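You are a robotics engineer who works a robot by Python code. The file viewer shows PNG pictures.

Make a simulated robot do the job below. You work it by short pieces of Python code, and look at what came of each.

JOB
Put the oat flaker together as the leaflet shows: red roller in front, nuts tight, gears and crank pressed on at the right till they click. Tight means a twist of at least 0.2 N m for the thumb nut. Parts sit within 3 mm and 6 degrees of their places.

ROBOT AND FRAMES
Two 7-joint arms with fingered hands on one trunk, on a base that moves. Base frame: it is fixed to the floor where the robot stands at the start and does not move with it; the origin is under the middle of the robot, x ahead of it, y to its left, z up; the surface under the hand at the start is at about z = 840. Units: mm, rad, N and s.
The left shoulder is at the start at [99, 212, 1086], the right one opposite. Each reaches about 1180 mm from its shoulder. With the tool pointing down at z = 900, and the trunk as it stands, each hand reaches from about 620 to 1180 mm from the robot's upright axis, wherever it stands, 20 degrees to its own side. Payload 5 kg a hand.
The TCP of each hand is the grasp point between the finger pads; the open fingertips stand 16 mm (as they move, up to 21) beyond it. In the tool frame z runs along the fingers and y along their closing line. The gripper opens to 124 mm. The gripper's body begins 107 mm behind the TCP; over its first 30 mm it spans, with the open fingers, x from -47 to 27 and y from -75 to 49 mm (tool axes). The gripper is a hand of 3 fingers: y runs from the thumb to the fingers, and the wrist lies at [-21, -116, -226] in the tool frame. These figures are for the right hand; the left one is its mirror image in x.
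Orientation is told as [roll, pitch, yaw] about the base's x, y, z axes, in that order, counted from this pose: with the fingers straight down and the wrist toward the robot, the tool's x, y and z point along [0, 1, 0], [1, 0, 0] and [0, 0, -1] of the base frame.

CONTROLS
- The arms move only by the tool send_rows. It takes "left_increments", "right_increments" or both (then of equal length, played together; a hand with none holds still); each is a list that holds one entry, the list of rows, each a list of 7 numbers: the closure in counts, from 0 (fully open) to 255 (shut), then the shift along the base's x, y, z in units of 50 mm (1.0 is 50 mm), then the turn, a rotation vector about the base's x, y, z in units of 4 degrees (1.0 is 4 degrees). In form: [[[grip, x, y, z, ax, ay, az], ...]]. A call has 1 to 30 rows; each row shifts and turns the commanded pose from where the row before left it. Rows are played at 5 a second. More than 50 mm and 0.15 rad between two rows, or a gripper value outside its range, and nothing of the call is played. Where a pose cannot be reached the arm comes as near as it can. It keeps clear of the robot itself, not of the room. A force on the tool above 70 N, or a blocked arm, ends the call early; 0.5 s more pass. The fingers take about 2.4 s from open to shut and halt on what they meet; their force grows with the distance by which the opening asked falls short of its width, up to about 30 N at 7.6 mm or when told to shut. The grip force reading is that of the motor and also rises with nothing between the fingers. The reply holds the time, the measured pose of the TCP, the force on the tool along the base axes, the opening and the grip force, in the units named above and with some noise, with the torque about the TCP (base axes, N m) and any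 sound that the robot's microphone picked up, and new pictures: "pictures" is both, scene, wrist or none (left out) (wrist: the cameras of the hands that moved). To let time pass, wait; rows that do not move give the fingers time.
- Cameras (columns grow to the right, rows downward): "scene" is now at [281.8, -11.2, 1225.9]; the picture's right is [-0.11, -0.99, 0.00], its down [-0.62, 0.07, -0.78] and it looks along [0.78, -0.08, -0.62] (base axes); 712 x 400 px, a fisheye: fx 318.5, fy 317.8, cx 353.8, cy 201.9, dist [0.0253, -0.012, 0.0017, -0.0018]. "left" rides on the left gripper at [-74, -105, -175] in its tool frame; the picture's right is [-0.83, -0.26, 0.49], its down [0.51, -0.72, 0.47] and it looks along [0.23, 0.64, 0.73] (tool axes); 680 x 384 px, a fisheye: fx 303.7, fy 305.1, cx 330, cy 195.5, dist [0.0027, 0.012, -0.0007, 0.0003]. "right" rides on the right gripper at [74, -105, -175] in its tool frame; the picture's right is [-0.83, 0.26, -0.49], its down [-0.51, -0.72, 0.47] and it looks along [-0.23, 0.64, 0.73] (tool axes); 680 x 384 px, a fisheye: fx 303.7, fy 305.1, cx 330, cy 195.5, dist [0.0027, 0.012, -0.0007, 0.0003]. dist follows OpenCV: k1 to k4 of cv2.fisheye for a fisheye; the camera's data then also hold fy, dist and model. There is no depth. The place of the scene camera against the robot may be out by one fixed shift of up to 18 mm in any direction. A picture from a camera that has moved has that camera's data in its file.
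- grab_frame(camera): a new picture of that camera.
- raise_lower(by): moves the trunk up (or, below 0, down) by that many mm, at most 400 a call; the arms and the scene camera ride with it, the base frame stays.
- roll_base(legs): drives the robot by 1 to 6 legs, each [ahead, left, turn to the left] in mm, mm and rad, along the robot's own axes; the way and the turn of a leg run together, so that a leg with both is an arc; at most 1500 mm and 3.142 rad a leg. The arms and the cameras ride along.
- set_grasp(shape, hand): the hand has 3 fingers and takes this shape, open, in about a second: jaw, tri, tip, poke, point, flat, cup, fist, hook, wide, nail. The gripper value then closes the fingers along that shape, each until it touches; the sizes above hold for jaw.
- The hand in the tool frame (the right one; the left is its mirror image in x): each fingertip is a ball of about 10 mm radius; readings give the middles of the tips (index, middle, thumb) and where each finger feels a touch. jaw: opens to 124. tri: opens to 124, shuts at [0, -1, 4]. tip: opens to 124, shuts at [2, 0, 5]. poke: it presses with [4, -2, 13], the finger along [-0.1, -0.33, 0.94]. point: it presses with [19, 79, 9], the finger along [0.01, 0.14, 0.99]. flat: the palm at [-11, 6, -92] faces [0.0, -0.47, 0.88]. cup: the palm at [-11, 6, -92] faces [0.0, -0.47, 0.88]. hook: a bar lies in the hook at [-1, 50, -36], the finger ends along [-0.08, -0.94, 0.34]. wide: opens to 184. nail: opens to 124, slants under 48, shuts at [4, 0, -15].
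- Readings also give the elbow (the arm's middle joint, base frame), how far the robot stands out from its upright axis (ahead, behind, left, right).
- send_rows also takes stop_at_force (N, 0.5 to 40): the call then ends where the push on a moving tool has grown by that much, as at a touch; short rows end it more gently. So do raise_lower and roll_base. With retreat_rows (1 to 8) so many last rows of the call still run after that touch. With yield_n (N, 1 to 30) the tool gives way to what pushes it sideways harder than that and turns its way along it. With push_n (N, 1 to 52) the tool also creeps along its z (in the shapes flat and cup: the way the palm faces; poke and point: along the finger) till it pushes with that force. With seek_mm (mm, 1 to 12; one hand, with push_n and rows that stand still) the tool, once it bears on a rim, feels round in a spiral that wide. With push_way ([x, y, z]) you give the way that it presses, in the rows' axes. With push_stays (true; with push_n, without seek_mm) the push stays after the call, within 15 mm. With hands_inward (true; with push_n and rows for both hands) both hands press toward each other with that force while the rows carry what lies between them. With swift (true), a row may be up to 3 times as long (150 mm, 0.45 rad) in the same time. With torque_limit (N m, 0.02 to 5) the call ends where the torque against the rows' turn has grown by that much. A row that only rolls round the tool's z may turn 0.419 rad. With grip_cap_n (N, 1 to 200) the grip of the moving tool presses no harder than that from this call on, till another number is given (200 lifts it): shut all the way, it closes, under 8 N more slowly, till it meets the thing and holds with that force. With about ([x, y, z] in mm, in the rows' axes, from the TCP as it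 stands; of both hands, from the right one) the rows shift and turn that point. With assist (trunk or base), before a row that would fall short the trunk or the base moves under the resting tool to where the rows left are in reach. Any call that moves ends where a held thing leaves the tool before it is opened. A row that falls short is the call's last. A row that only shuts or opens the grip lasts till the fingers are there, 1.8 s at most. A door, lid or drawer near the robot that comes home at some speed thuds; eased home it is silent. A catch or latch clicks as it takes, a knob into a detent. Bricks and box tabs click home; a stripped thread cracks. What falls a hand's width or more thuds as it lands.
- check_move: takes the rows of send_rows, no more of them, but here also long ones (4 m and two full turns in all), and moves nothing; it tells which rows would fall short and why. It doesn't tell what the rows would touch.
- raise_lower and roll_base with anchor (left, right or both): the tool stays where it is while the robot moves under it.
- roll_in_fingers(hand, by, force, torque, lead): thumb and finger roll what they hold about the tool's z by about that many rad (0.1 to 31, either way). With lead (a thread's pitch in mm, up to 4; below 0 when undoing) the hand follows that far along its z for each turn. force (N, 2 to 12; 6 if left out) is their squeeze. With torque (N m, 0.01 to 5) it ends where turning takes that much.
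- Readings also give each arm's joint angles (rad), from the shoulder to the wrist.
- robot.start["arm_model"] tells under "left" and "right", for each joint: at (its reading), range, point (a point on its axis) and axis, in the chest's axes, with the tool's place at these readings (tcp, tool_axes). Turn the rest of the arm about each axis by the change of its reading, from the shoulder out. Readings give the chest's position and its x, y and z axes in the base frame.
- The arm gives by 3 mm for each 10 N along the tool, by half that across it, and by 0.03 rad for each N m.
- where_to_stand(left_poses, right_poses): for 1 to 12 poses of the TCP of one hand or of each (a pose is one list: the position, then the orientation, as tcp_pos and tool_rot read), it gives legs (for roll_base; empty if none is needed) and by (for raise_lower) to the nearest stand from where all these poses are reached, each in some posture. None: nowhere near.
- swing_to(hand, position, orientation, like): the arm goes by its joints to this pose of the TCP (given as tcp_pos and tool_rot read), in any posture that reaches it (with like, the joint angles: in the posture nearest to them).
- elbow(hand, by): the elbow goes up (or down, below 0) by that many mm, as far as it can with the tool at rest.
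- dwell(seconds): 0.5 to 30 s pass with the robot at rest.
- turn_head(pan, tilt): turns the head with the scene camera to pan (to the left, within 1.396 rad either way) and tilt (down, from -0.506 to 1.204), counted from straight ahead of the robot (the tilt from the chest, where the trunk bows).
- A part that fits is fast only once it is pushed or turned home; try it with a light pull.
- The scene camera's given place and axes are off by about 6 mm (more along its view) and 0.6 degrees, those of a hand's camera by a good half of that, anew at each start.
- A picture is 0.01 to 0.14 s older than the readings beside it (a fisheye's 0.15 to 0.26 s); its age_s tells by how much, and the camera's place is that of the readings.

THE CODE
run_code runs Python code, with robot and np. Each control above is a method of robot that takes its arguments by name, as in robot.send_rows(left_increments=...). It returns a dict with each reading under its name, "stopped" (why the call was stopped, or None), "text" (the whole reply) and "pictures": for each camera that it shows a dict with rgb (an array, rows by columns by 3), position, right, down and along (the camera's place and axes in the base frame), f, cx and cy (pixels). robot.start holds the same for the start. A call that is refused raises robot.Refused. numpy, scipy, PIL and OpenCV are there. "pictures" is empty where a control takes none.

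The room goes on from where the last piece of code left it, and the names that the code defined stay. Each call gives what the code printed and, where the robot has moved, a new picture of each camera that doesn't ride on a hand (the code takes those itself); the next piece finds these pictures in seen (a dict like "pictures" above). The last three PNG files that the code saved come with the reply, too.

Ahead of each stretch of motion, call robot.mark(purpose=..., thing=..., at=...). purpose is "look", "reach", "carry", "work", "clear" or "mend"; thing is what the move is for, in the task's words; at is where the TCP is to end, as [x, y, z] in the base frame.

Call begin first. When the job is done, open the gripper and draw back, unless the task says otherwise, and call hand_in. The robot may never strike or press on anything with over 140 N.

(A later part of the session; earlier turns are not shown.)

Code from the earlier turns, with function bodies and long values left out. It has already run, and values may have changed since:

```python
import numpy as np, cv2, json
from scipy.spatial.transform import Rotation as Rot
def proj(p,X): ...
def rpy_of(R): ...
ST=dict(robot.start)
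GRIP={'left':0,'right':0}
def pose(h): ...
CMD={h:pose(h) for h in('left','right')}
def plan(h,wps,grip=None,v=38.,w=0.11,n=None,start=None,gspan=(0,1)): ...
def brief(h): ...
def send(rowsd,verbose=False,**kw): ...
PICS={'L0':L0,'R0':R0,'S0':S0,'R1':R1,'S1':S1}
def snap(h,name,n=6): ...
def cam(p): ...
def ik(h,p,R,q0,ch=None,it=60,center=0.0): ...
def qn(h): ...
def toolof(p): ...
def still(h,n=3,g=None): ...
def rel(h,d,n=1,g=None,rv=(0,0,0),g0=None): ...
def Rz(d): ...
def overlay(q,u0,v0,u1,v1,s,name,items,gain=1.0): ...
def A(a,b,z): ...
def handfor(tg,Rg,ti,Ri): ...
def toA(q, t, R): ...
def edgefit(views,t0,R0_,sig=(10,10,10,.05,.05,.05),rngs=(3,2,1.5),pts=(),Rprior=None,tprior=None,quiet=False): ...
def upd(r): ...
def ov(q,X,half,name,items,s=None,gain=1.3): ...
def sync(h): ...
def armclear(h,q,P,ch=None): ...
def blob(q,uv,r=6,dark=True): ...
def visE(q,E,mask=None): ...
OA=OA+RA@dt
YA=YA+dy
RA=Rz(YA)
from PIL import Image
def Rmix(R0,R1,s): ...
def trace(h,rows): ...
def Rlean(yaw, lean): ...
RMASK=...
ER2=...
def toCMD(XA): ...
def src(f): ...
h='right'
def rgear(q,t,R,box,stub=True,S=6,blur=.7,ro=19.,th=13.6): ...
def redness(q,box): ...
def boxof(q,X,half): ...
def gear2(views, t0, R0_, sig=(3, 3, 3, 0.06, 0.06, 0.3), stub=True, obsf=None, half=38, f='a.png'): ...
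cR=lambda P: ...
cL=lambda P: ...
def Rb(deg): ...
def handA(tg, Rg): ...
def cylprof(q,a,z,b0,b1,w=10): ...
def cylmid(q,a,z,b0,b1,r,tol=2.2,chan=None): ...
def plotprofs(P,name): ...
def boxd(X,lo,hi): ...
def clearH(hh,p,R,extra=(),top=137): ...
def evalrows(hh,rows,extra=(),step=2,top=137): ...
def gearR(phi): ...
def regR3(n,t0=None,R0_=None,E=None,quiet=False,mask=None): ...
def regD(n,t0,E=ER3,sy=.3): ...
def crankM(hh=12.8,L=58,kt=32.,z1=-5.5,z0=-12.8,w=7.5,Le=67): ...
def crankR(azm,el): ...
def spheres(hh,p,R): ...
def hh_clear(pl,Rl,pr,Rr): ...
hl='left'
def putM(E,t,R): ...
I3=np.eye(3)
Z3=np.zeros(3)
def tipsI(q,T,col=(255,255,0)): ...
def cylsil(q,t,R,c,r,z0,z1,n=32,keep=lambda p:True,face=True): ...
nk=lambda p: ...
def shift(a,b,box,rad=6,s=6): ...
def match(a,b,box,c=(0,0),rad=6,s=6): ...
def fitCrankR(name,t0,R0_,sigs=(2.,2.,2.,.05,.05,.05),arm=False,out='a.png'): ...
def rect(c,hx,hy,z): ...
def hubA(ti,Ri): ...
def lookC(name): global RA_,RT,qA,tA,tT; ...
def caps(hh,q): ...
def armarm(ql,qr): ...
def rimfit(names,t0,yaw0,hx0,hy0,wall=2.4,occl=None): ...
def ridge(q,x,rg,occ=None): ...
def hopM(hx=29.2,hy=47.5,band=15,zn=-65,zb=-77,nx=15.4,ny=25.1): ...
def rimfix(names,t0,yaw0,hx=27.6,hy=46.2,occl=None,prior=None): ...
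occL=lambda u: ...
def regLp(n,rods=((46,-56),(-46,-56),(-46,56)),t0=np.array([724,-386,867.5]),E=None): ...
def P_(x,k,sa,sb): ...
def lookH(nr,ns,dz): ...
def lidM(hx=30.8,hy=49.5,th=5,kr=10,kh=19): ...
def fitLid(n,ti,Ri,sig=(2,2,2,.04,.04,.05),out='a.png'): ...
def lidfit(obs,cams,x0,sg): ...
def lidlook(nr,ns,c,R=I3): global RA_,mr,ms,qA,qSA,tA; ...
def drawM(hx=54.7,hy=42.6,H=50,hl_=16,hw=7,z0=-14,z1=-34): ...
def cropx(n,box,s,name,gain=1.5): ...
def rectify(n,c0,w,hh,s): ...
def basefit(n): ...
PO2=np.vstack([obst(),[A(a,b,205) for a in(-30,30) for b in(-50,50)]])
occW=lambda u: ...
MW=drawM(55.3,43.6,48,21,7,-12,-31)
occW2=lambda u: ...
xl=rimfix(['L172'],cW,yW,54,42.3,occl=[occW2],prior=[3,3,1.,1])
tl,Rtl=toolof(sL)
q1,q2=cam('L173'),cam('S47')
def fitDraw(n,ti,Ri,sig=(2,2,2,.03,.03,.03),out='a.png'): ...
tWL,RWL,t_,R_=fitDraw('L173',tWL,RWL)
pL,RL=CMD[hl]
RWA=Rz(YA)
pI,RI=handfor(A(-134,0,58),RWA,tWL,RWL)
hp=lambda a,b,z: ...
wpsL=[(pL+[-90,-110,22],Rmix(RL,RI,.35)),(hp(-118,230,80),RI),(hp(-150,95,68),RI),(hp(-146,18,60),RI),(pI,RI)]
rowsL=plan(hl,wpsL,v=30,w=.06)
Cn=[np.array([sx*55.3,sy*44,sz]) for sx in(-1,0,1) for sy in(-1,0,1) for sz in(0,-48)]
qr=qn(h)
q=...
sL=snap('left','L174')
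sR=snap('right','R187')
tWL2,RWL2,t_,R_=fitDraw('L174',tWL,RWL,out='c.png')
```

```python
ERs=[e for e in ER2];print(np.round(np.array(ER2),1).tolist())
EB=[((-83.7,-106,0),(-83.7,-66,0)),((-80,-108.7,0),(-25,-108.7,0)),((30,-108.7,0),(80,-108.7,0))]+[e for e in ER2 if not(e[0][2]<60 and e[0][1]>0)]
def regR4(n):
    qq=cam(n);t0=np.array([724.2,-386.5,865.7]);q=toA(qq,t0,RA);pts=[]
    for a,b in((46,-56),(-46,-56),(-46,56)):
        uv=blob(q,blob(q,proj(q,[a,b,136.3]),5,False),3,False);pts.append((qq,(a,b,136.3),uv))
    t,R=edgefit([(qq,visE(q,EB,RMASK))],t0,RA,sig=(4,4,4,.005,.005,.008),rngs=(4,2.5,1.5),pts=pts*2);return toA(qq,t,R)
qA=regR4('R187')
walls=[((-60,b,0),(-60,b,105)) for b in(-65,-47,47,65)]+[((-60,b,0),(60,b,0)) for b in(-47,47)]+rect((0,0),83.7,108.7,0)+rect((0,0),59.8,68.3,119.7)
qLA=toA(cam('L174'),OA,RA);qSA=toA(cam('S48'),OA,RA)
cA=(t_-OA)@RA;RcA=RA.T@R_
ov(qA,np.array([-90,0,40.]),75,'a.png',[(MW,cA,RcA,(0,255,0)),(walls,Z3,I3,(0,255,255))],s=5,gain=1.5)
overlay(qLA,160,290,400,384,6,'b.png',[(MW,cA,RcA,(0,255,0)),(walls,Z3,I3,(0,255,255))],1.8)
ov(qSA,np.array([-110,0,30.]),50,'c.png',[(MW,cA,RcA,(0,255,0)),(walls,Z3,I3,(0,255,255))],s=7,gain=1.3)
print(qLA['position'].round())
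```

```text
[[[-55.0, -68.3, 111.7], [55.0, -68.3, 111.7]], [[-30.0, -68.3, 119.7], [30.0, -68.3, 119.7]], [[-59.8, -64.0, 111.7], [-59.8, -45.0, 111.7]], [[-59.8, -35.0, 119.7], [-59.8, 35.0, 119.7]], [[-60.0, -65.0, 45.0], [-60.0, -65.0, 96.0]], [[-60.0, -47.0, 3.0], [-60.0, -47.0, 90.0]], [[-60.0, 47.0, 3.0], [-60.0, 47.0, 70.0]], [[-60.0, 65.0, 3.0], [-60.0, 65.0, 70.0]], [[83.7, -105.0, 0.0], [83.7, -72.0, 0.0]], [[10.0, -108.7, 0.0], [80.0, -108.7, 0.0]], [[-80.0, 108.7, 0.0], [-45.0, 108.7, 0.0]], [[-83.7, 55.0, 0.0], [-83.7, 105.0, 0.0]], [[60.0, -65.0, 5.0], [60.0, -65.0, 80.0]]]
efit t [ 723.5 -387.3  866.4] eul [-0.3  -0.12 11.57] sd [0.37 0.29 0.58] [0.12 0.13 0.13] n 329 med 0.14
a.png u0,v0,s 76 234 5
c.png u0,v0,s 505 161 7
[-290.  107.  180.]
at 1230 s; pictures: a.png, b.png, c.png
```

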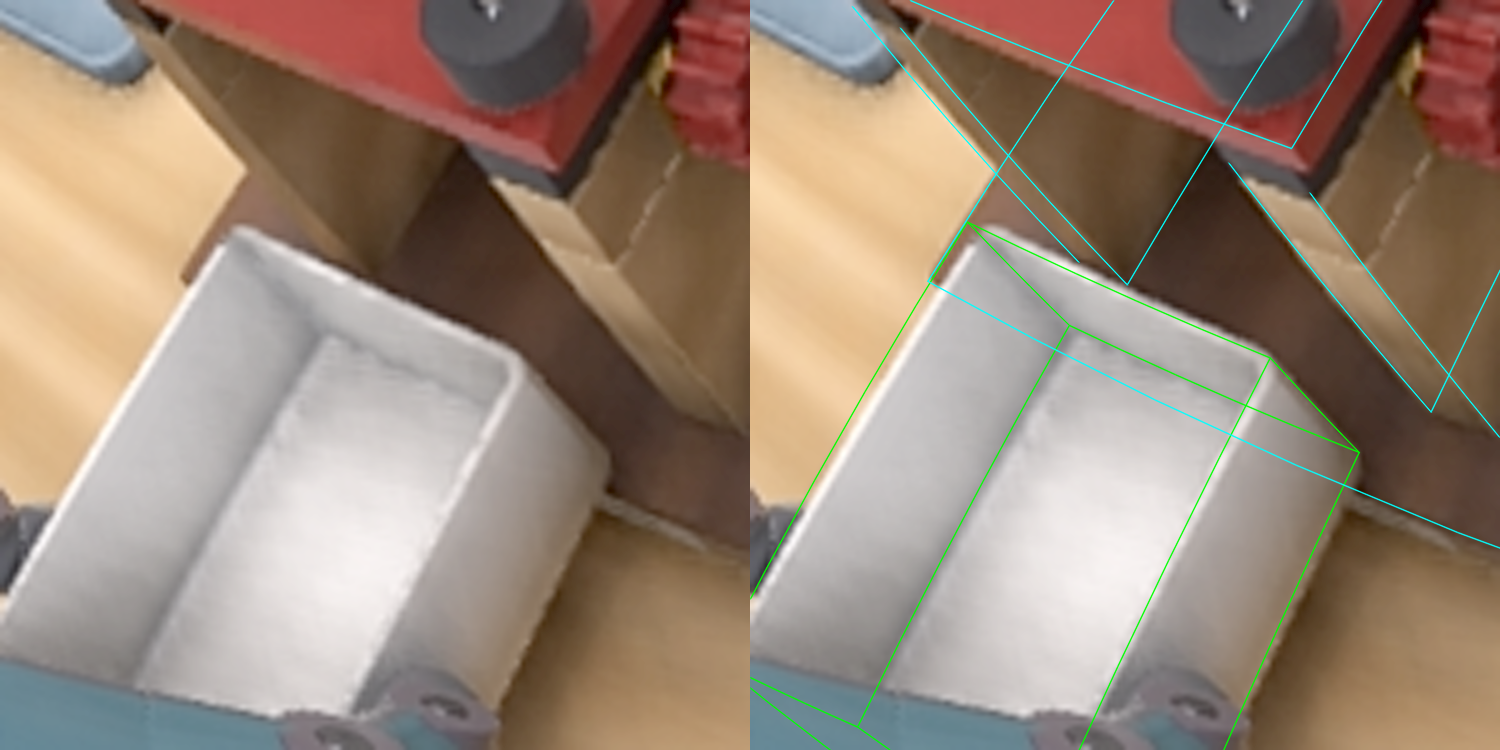

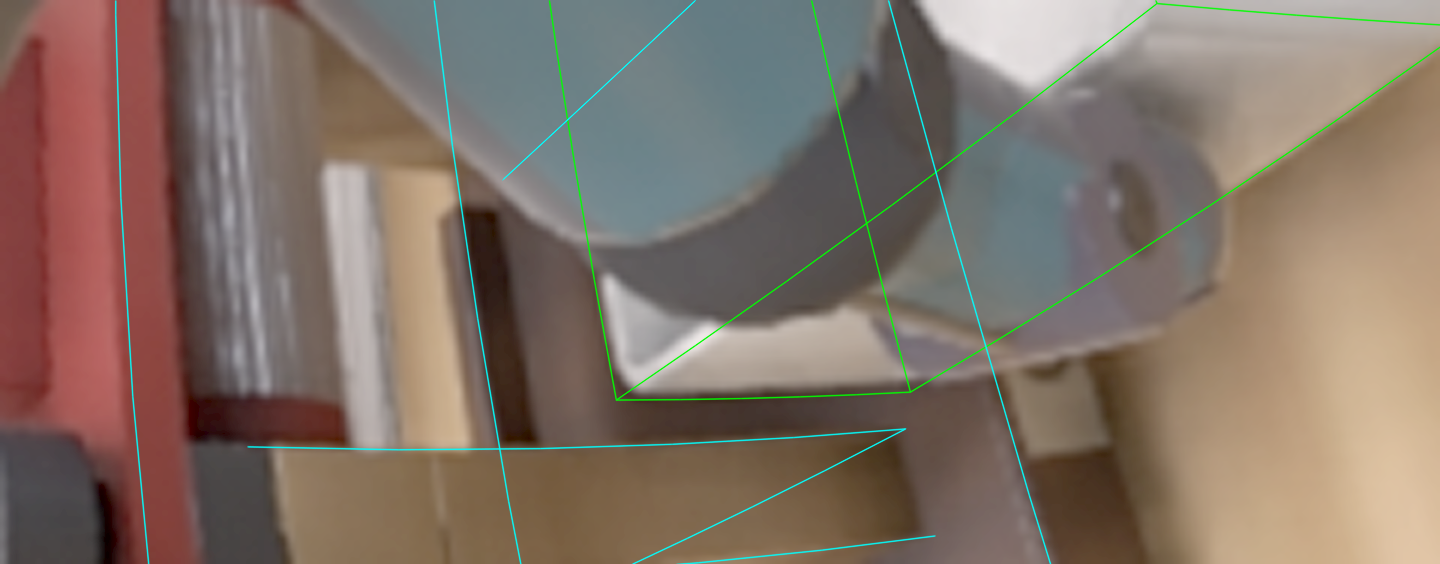

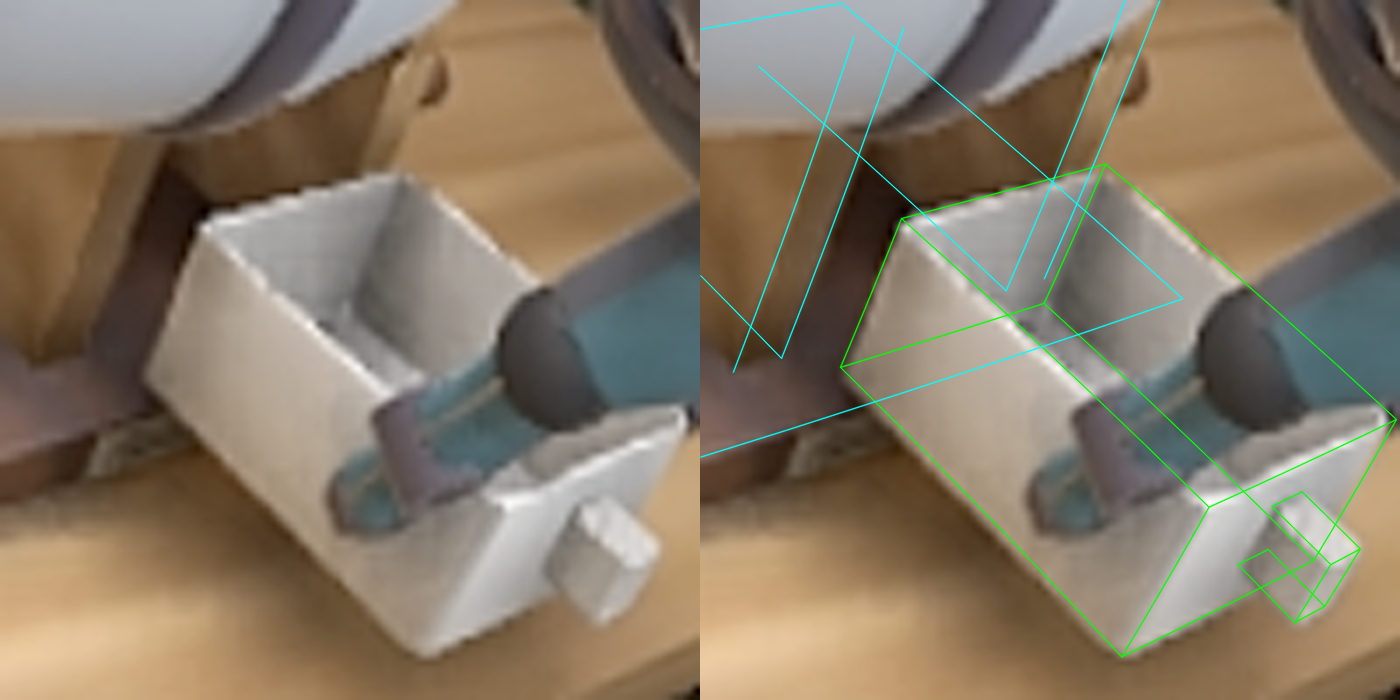

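```python
def drawA(qA,qSA,c0,R0_=I3,rear=True,sig=(4,4,3,.02,.02,.03),ER=None,ES=None):
    ER=ER or [((-10,44,0),(50,44,0)),((55.3,-38,0),(55.3,38,0)),((-5,-41.2,0),(48,-41.2,0)),((0,-44,-48),(48,-44,-48))]
    ES=ES or [((55.3,-38,0),(55.3,38,0)),((-48,44,-48),(48,44,-48)),((-55.3,15,-48),(-55.3,38,-48)),((0,-44,0),(48,-44,0)),((-53.5,-42.3,-4),(-53.5,-42.3,-25))]
    t,R=edgefit([(qA,ER),(qSA,ES)],c0,R0_,sig=sig,rngs=(3,2,1.5));return t,R
cA2,RcA2=drawA(qA,qSA,np.array([-133,-0.5,59.]))
MW=drawM(55.3,44,48,21,7,-12,-31)
ov(qA,np.array([-90,0,40.]),75,'a.png',[(MW,cA2,RcA2,(0,255,0)),(walls,Z3,I3,(0,255,255))],s=5,gain=1.5)
overlay(qLA,160,170,420,384,5,'b.png',[(MW,cA2,RcA2,(0,255,0)),(walls,Z3,I3,(0,255,255))],1.8)
```

```text
efit t [-130.4   -0.    56.5] eul [2.94 1.2  0.41] sd [0.22 0.21 0.25] [0.26 0.45 0.33] n 210 med 0.13
a.png u0,v0,s 76 234 5
at 1230 s; pictures: a.png, b.png
```

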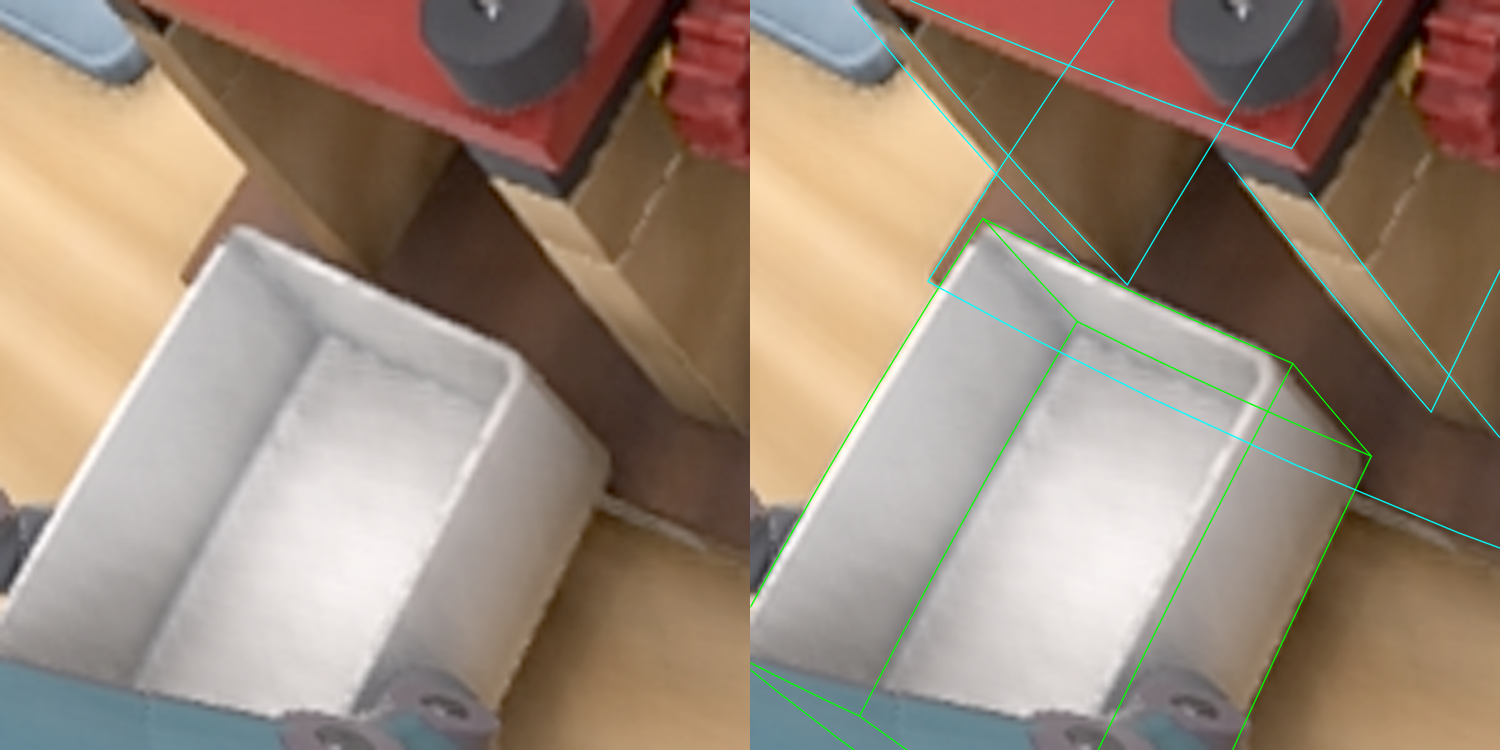

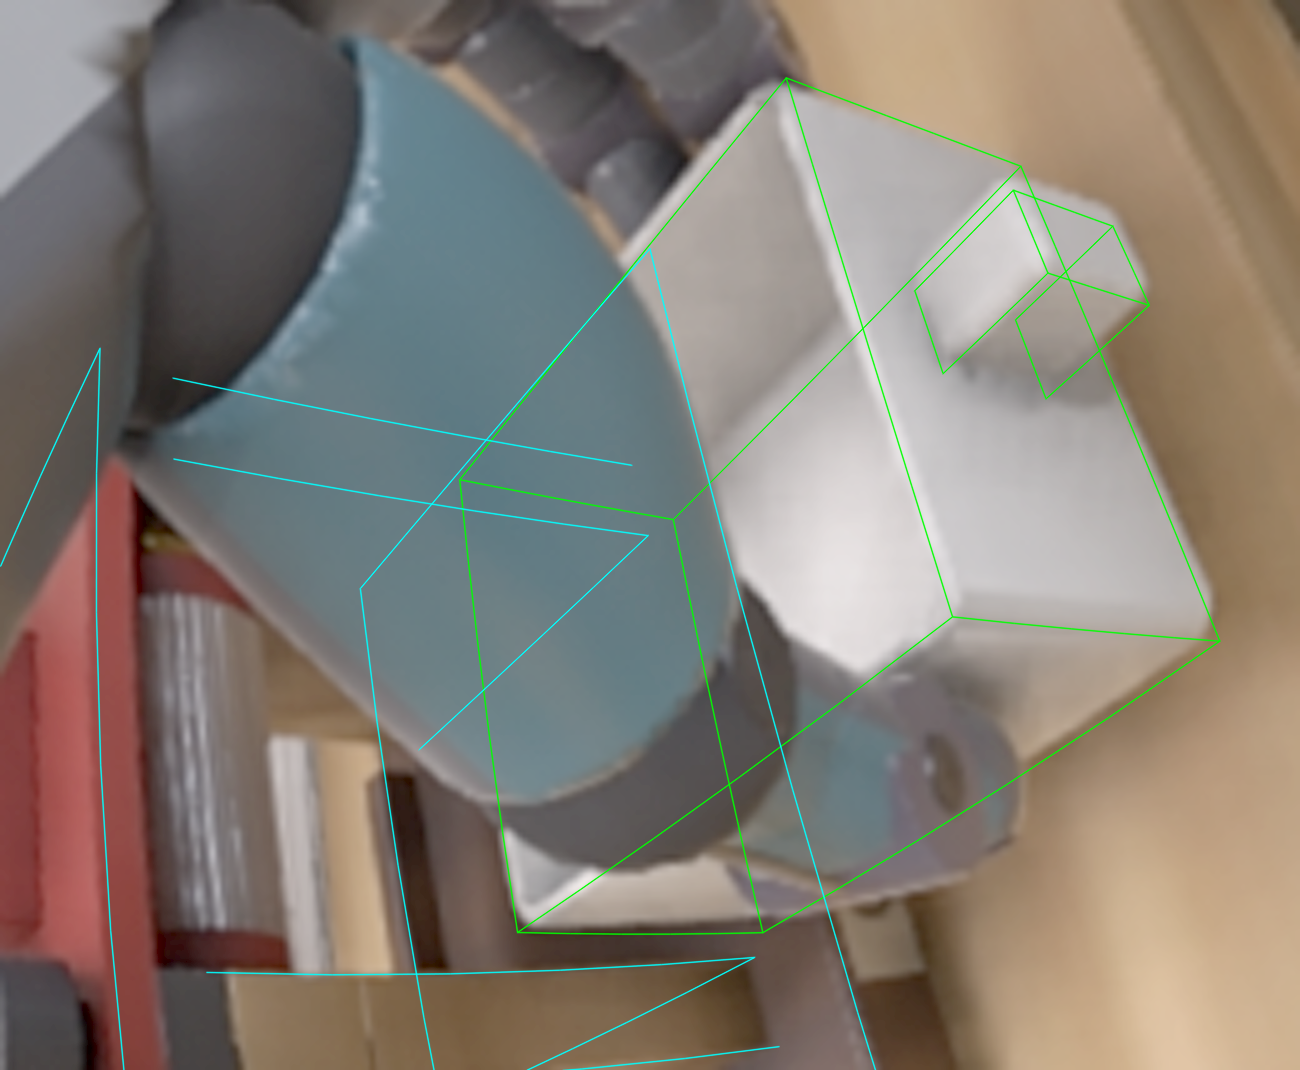

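```python
CMD[hl]=sync(hl);pL,RL=CMD[hl]
robot.mark(purpose='carry',thing='drawer',at=(pL+RA@np.array([66,0,-10])).round().tolist())
Rn=Rot.from_rotvec(RA@np.radians([-0.5,-0.2,-0.4])).as_matrix()@RL
rows=plan(hl,[(pL+RA@np.array([20,0,-4]),Rn),(pL+RA@np.array([66,0,-6]),Rn)],v=6)
r=send({hl:rows},stop_at_force=3)
print(RA.T@(pose(hl)[0]-pL),ST['left_fingertips'],ST.get('left_touch'))
snap('left','L175');snap('scene','S49');snap('right','R188')
qA=regR4('R188');qLA=toA(cam('L175'),OA,RA);qSA=toA(cam('S49'),OA,RA)
tl,Rtl=toolof(PICS['L175']);cA=(tl+Rtl@tWL-OA)@RA;RcA=RA.T@Rtl@RWL;print(cA.round(1))
ov(qA,np.array([-70,0,40.]),75,'a.png',[(MW,cA,RcA,(0,255,0)),(walls,Z3,I3,(0,255,255))],s=5,gain=1.5)
overlay(qLA,160,170,420,384,5,'b.png',[(MW,cA,RcA,(0,255,0)),(walls,Z3,I3,(0,255,255))],1.8)
ov(qSA,np.array([-70,0,30.]),50,'c.png',[(MW,cA,RcA,(0,255,0)),(walls,Z3,I3,(0,255,255))],s=7,gain=1.3)
```

```text
>> ["left joints allow a turn about the tool's z of: [1.571, -1.745]"]
left: t=1233.7 pos=[630.3, -404.6, 903.8] rpy=[21.2, -0.3, -79.6] F=[-0.5, -1.2, 2.6] T=[0.16, 0.03, 0.06] open=81.0 gf=12.0
[65.58454145  0.32343611 -6.68453735] [[-8.1, 50.3, 4.3], [15.7, 51.0, 3.7], [-1.6, -52.0, 2.7]] [[-7.6, 44.2, 4.9], [16.8, 44.0, 3.8], [-1.0, -43.5, 2.6]]
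efit t [ 723.4 -387.6  866.7] eul [-0.12 -0.07 11.5 ] sd [0.41 0.32 0.59] [0.11 0.13 0.14] n 337 med 0.12
[-69.1   0.2  51.8]
a.png u0,v0,s 85 219 5
c.png u0,v0,s 491 147 7
at 1234 s; pictures: scene, a.png, b.png, c.png
```

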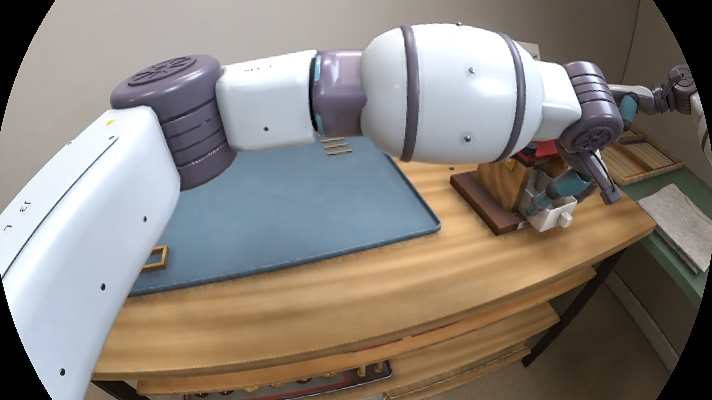

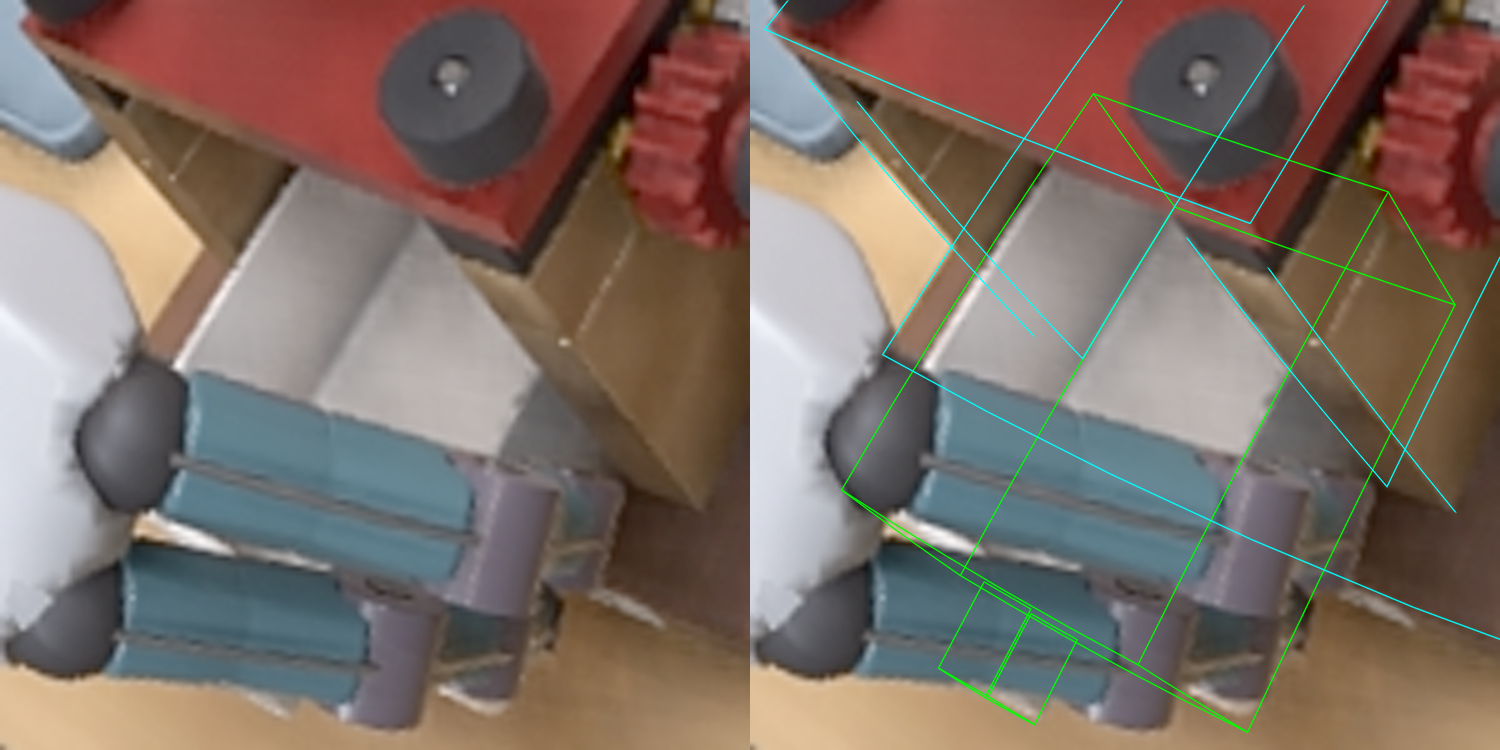

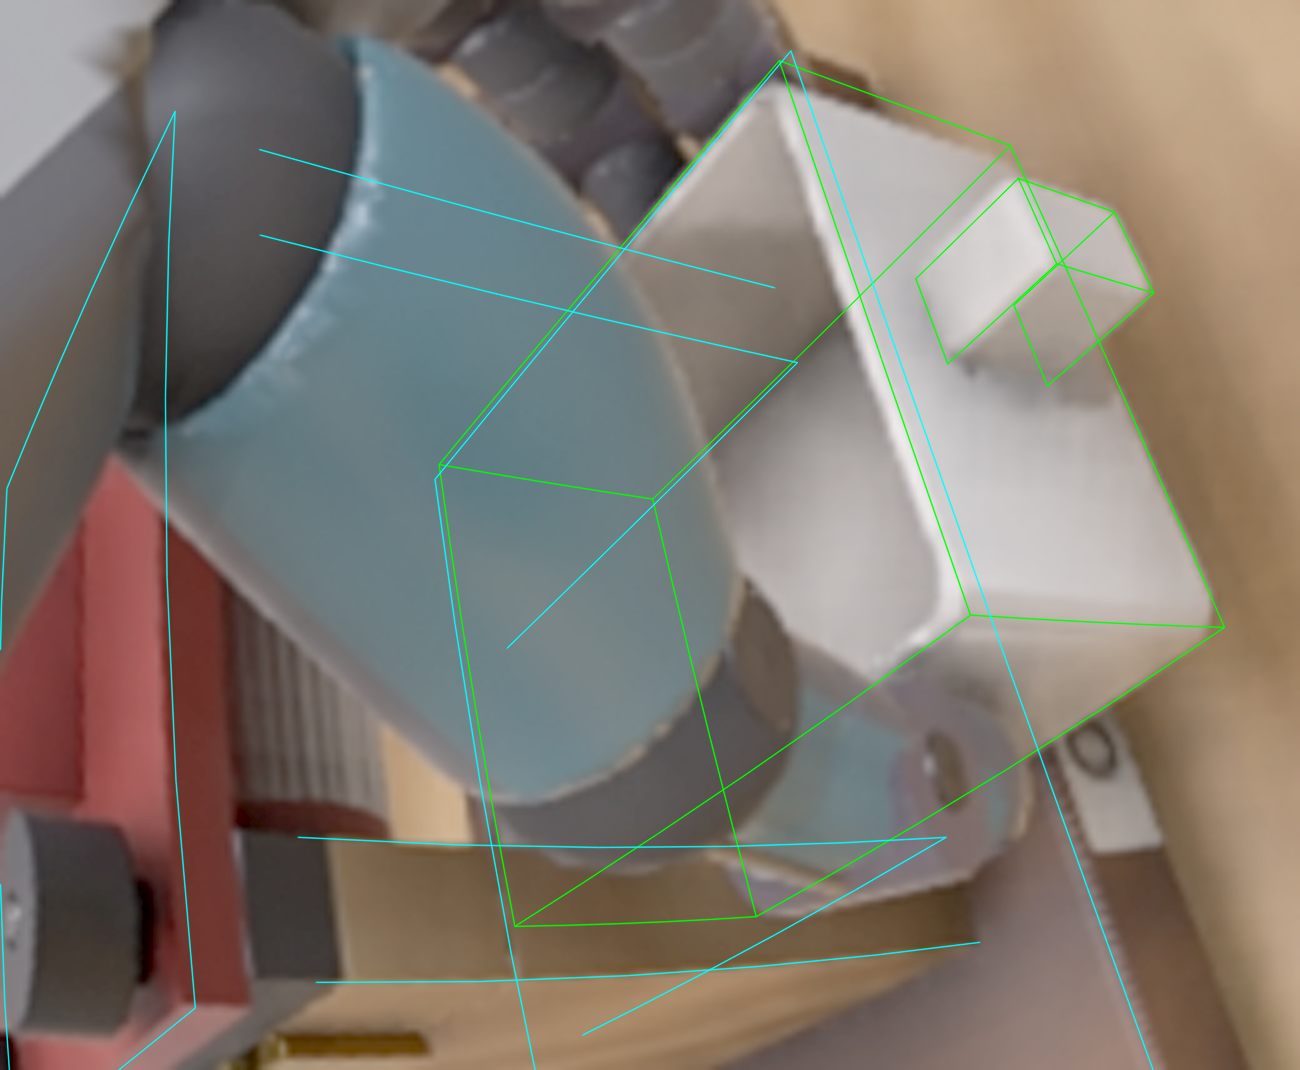

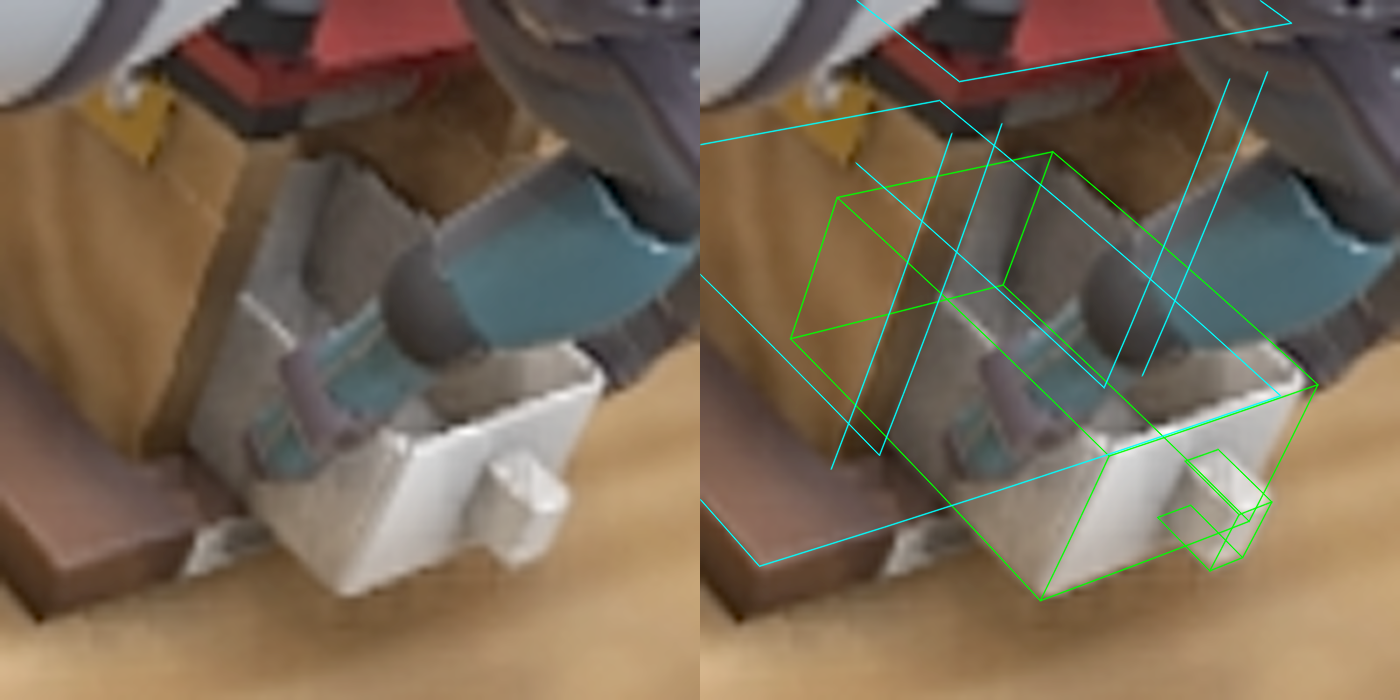

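```python
Image.fromarray(PICS['R188']['rgb'][40:384,0:360]).resize((1080,1032),Image.BICUBIC).save('a.png')
q=qn(hl);print(round(armclear(hl,q,PO2)),clearH(hl,*pose(hl),top=137),ST['left_elbow'])
S_,r_=spheres(hl,*pose(hl));XA=(S_-OA)@RA
print(np.round(boxd(XA,(-60,-69,0),(60,69,137))-r_),np.round(boxd(XA,(-31,-50,135),(33,50,222))-r_))
r=upd(robot.dwell(seconds=0.5));brief(hl);print(ST.get('left_touch'))
```

```text
54 [23, 282, 536, 635, 42] [572.4, 140.2, 1108.1]
[ 26.  38.  49.  64.  37.  27.  30.  41.  23.  32.  37.  39.  39.  46.
  66. 106. 148.] [110. 100.  95.  94.  72.  72.  69.  70. 106.  91.  76.  68.  67.  66.
  70.  93. 177.]
left: t=1234.2 pos=[630.3, -404.6, 903.8] rpy=[21.2, -0.3, -79.6] F=[-1.2, 0.3, 2.0] T=[0.1, 0.03, -0.03] open=81.0 gf=11.5
[[-7.8, 44.0, 5.0], [15.7, 43.6, 3.9], [-0.9, -43.9, 3.8]]
at 1234 s; pictures: scene, a.png
```

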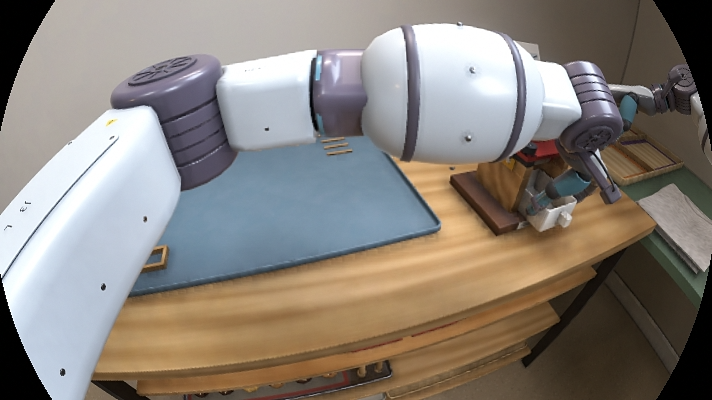

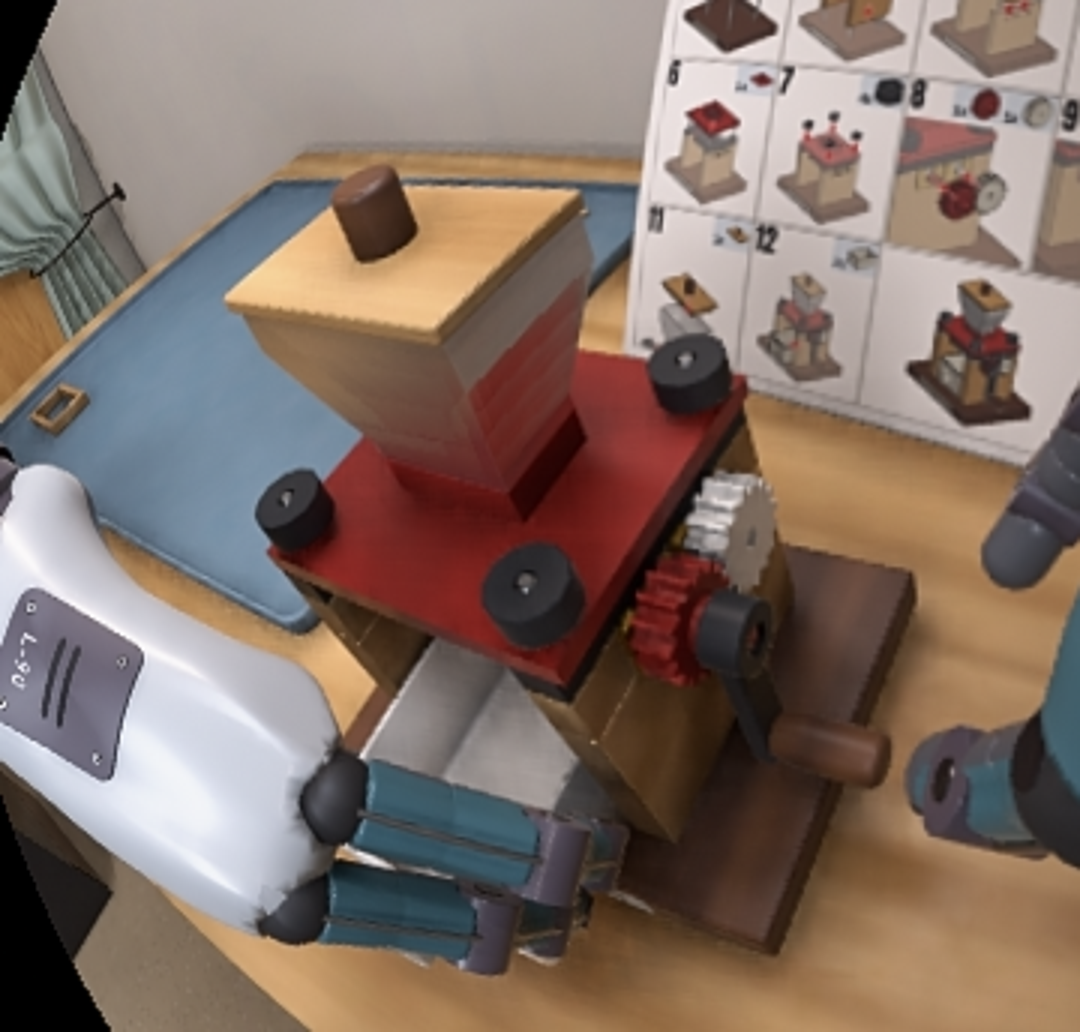

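```python
CMD[hl]=sync(hl);pL,RL=CMD[hl]
RPu=Rlean(YA-90,-32)
pB=pL+RA@np.array([-66,0,6])
robot.mark(purpose='reach',thing='drawer',at=A(-138,0,32).round().tolist())
g0=GRIP[hl];GRIP[hl]=28
rows2=plan(hl,[(pL+RA@np.array([-30,0,8]),Rmix(RL,RPu,.45)),(pB,RPu)],v=15,w=.05);GRIP[hl]=g0
r=send({hl:rel(hl,[0,0,0],1,g=28)+rows2})
r=upd(robot.set_grasp(shape='tip',hand='left'));GRIP[hl]=0;brief(hl)
snap('left','L176');snap('scene','S50');snap('right','R189')
qA=regR4('R189');qLA=toA(cam('L176'),OA,RA);qSA=toA(cam('S50'),OA,RA)
cA=np.array([-68.5,0,49.])
ov(qA,np.array([-80,0,40.]),75,'a.png',[(MW,cA,I3,(0,255,0)),(walls,Z3,I3,(0,255,255))],s=5,gain=1.5)
overlay(qLA,160,170,440,384,5,'b.png',[(MW,cA,I3,(0,255,0)),(walls,Z3,I3,(0,255,255))],1.8)
ov(qSA,np.array([-80,0,30.]),50,'c.png',[(MW,cA,I3,(0,255,0)),(walls,Z3,I3,(0,255,255))],s=7,gain=1.3)
```

```text
>> ["left joints allow a turn about the tool's z of: [1.571, -1.222]"]
left: t=1237.2 pos=[566.8, -418.6, 909.5] rpy=[31.8, 0.1, -79.0] F=[0.4, -0.4, 0.4] T=[-0.02, 0.01, 0.03] open=108.5 gf=0.1
left: t=1238.1 pos=[566.8, -418.6, 909.5] rpy=[31.8, 0.0, -79.0] F=[-0.1, -0.7, 0.6] T=[0.05, 0.01, 0.0] open=123.5 gf=0.0
efit t [ 723.6 -387.4  866.4] eul [-0.22 -0.09 11.51] sd [0.37 0.3  0.57] [0.11 0.12 0.13] n 329 med 0.13
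a.png u0,v0,s 81 227 5
c.png u0,v0,s 495 151 7
at 1238 s; pictures: scene, a.png, b.png, c.png
```

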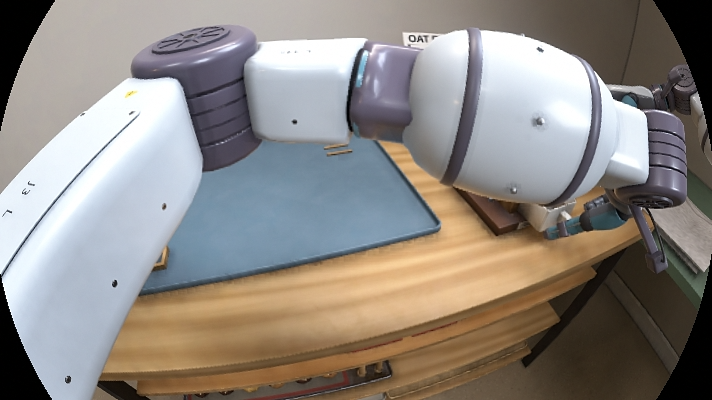

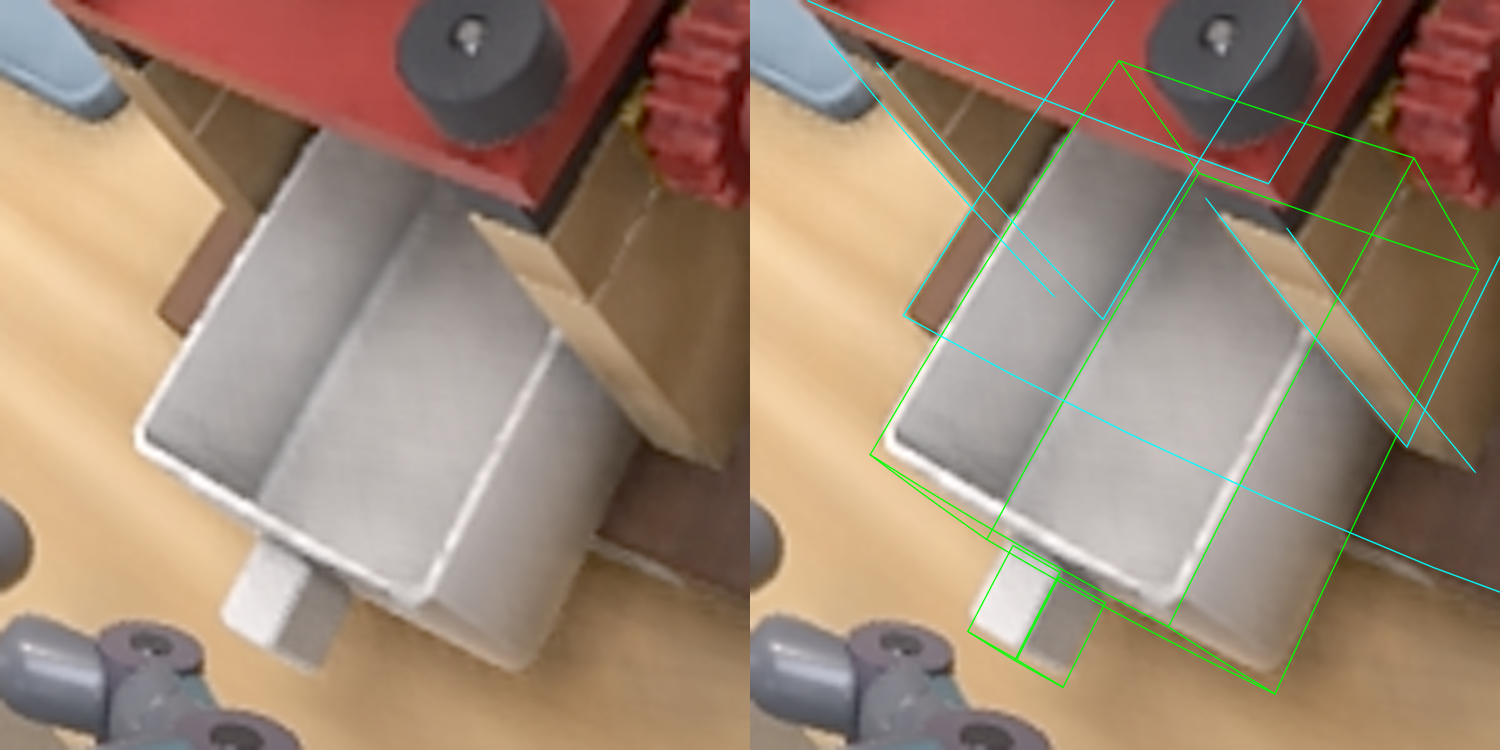

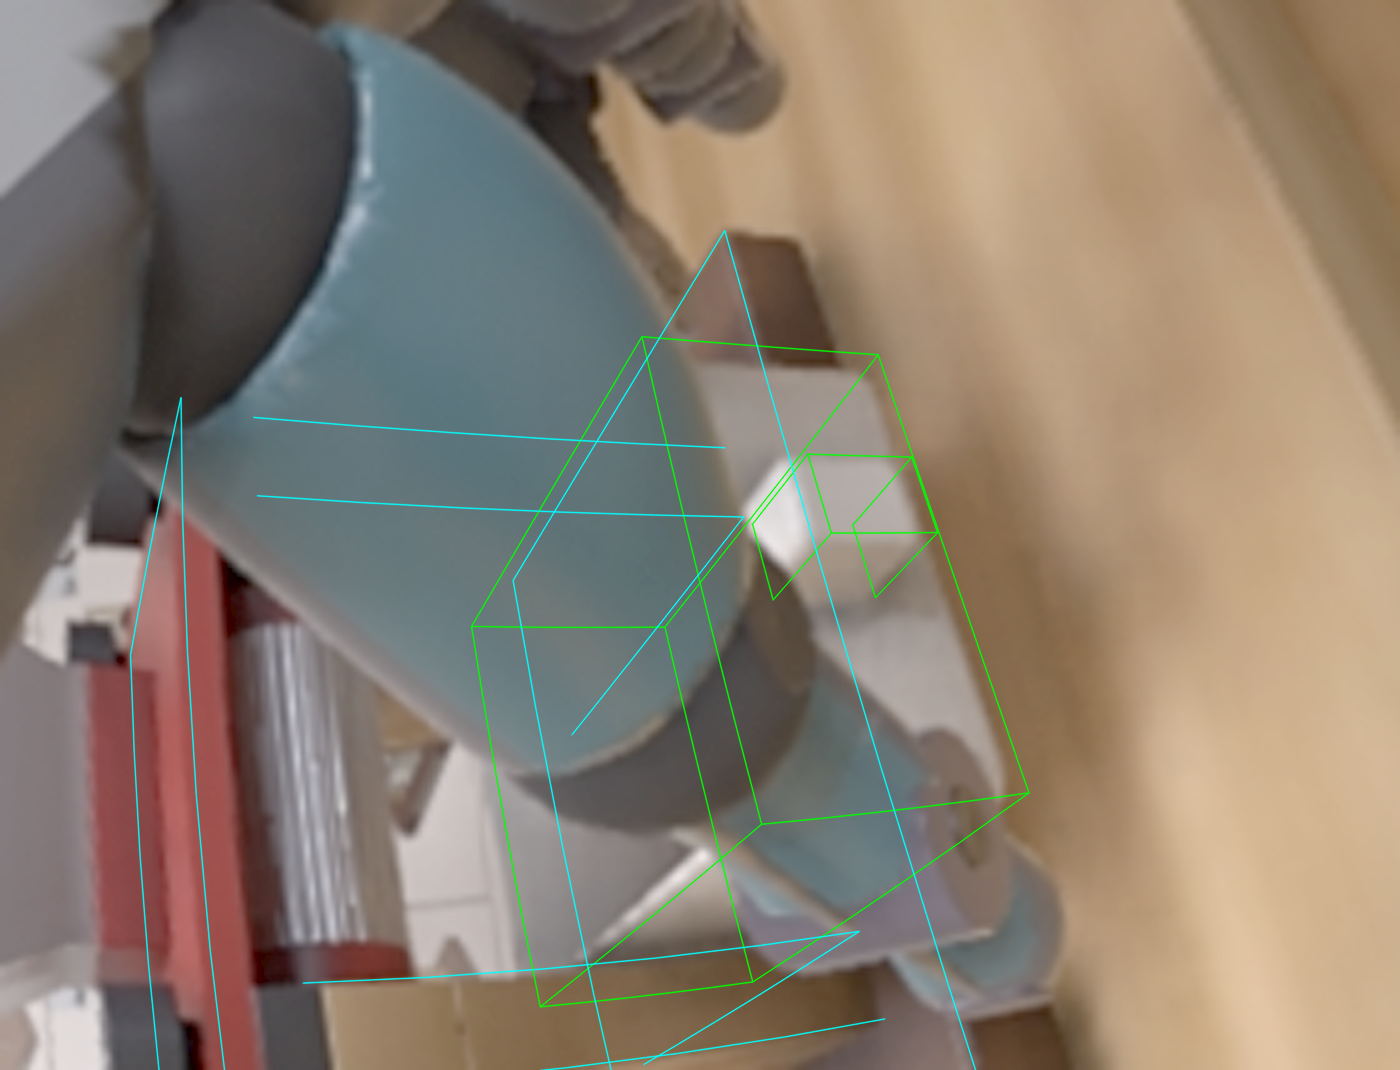

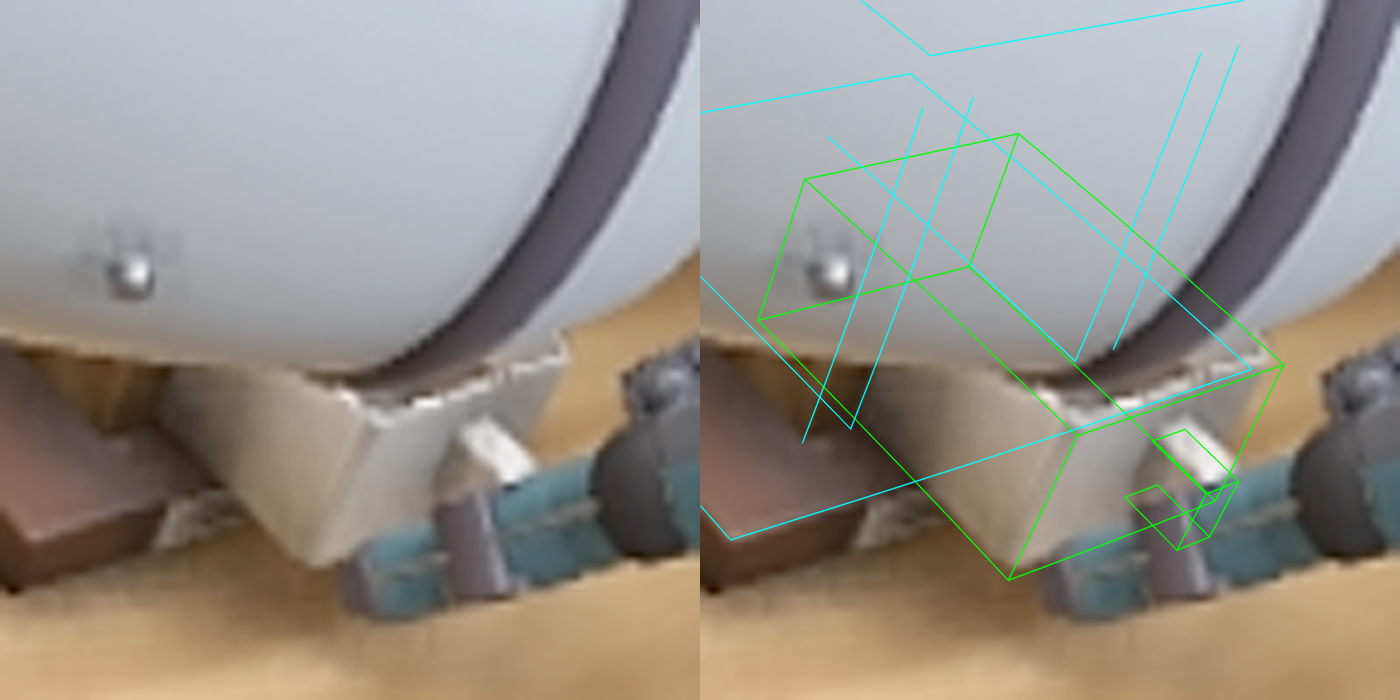

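```python
ERd=[((-50,44,0),(0,44,0)),((-52.7,-36,0),(-52.7,36,0)),((-50,-44,-48.5),(-10,-44,-48.5)),((-55.3,-38,-48.5),(-55.3,-22,-48.5)),((-76.3,-6,-12),(-76.3,6,-12)),((-76.3,-7,-13),(-76.3,-7,-30)),((-58,7,-12),(-75,7,-12)),((-58,-7,-31),(-75,-7,-31)),((-58,-7,-12),(-75,-7,-12))]
tW,RW=edgefit([(qA,ERd)],np.array([-66.5,0.3,49.5]),I3,sig=(4,4,1.,.003,.003,.03),rngs=(2.5,2,1.5))
q1=cam('L176');tl,Rtl=toolof(PICS['L176'])
ELd=[((-76.3,-7,-13),(-76.3,-7,-30)),((-76.3,7,-13),(-76.3,7,-30)),((-76.3,-6,-31),(-76.3,6,-31)),((-76.3,-6,-12),(-76.3,6,-12)),((-53.5,-42.3,-18),(-53.5,-42.3,-44)),((-55.3,-36,-48.5),(-55.3,-22,-48.5)),((-55.3,5,-48.5),(-55.3,30,-48.5))]
tWl,RWl=edgefit([(q1,ELd)],A(*tW)+[0,0,1],RA@RW,sig=(2.,3,2,.003,.003,.01),rngs=(4,2.5,1.5));print(((tWl-OA)@RA).round(1))
ov(qA,np.array([-100,0,40.]),60,'a.png',[(MW,tW,RW,(0,255,0)),(ERd,tW,RW,(255,0,0))],s=6,gain=1.3)
ov(q1,tWl+RWl@[-60,0,-22],60,'b.png',[(MW,tWl,RWl,(0,255,0)),(ELd,tWl,RWl,(255,0,0))],s=6,gain=1.5)
```

```text
efit t [-65.5   1.   49. ] eul [ 0.   -0.01  0.03] sd [0.17 0.64 0.7 ] [0.17 0.17 0.37] n 139 med 0.12
efit t [ 660.  -400.1  916.9] eul [-3.000e-02 -1.000e-02  1.112e+01] sd [1.42 0.76 0.98] [0.17 0.16 0.33] n 89 med 0.21
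[-66.3  -0.2  51.3]
a.png u0,v0,s 87 258 6
b.png u0,v0,s 262 220 6
at 1238 s; pictures: a.png, b.png
```

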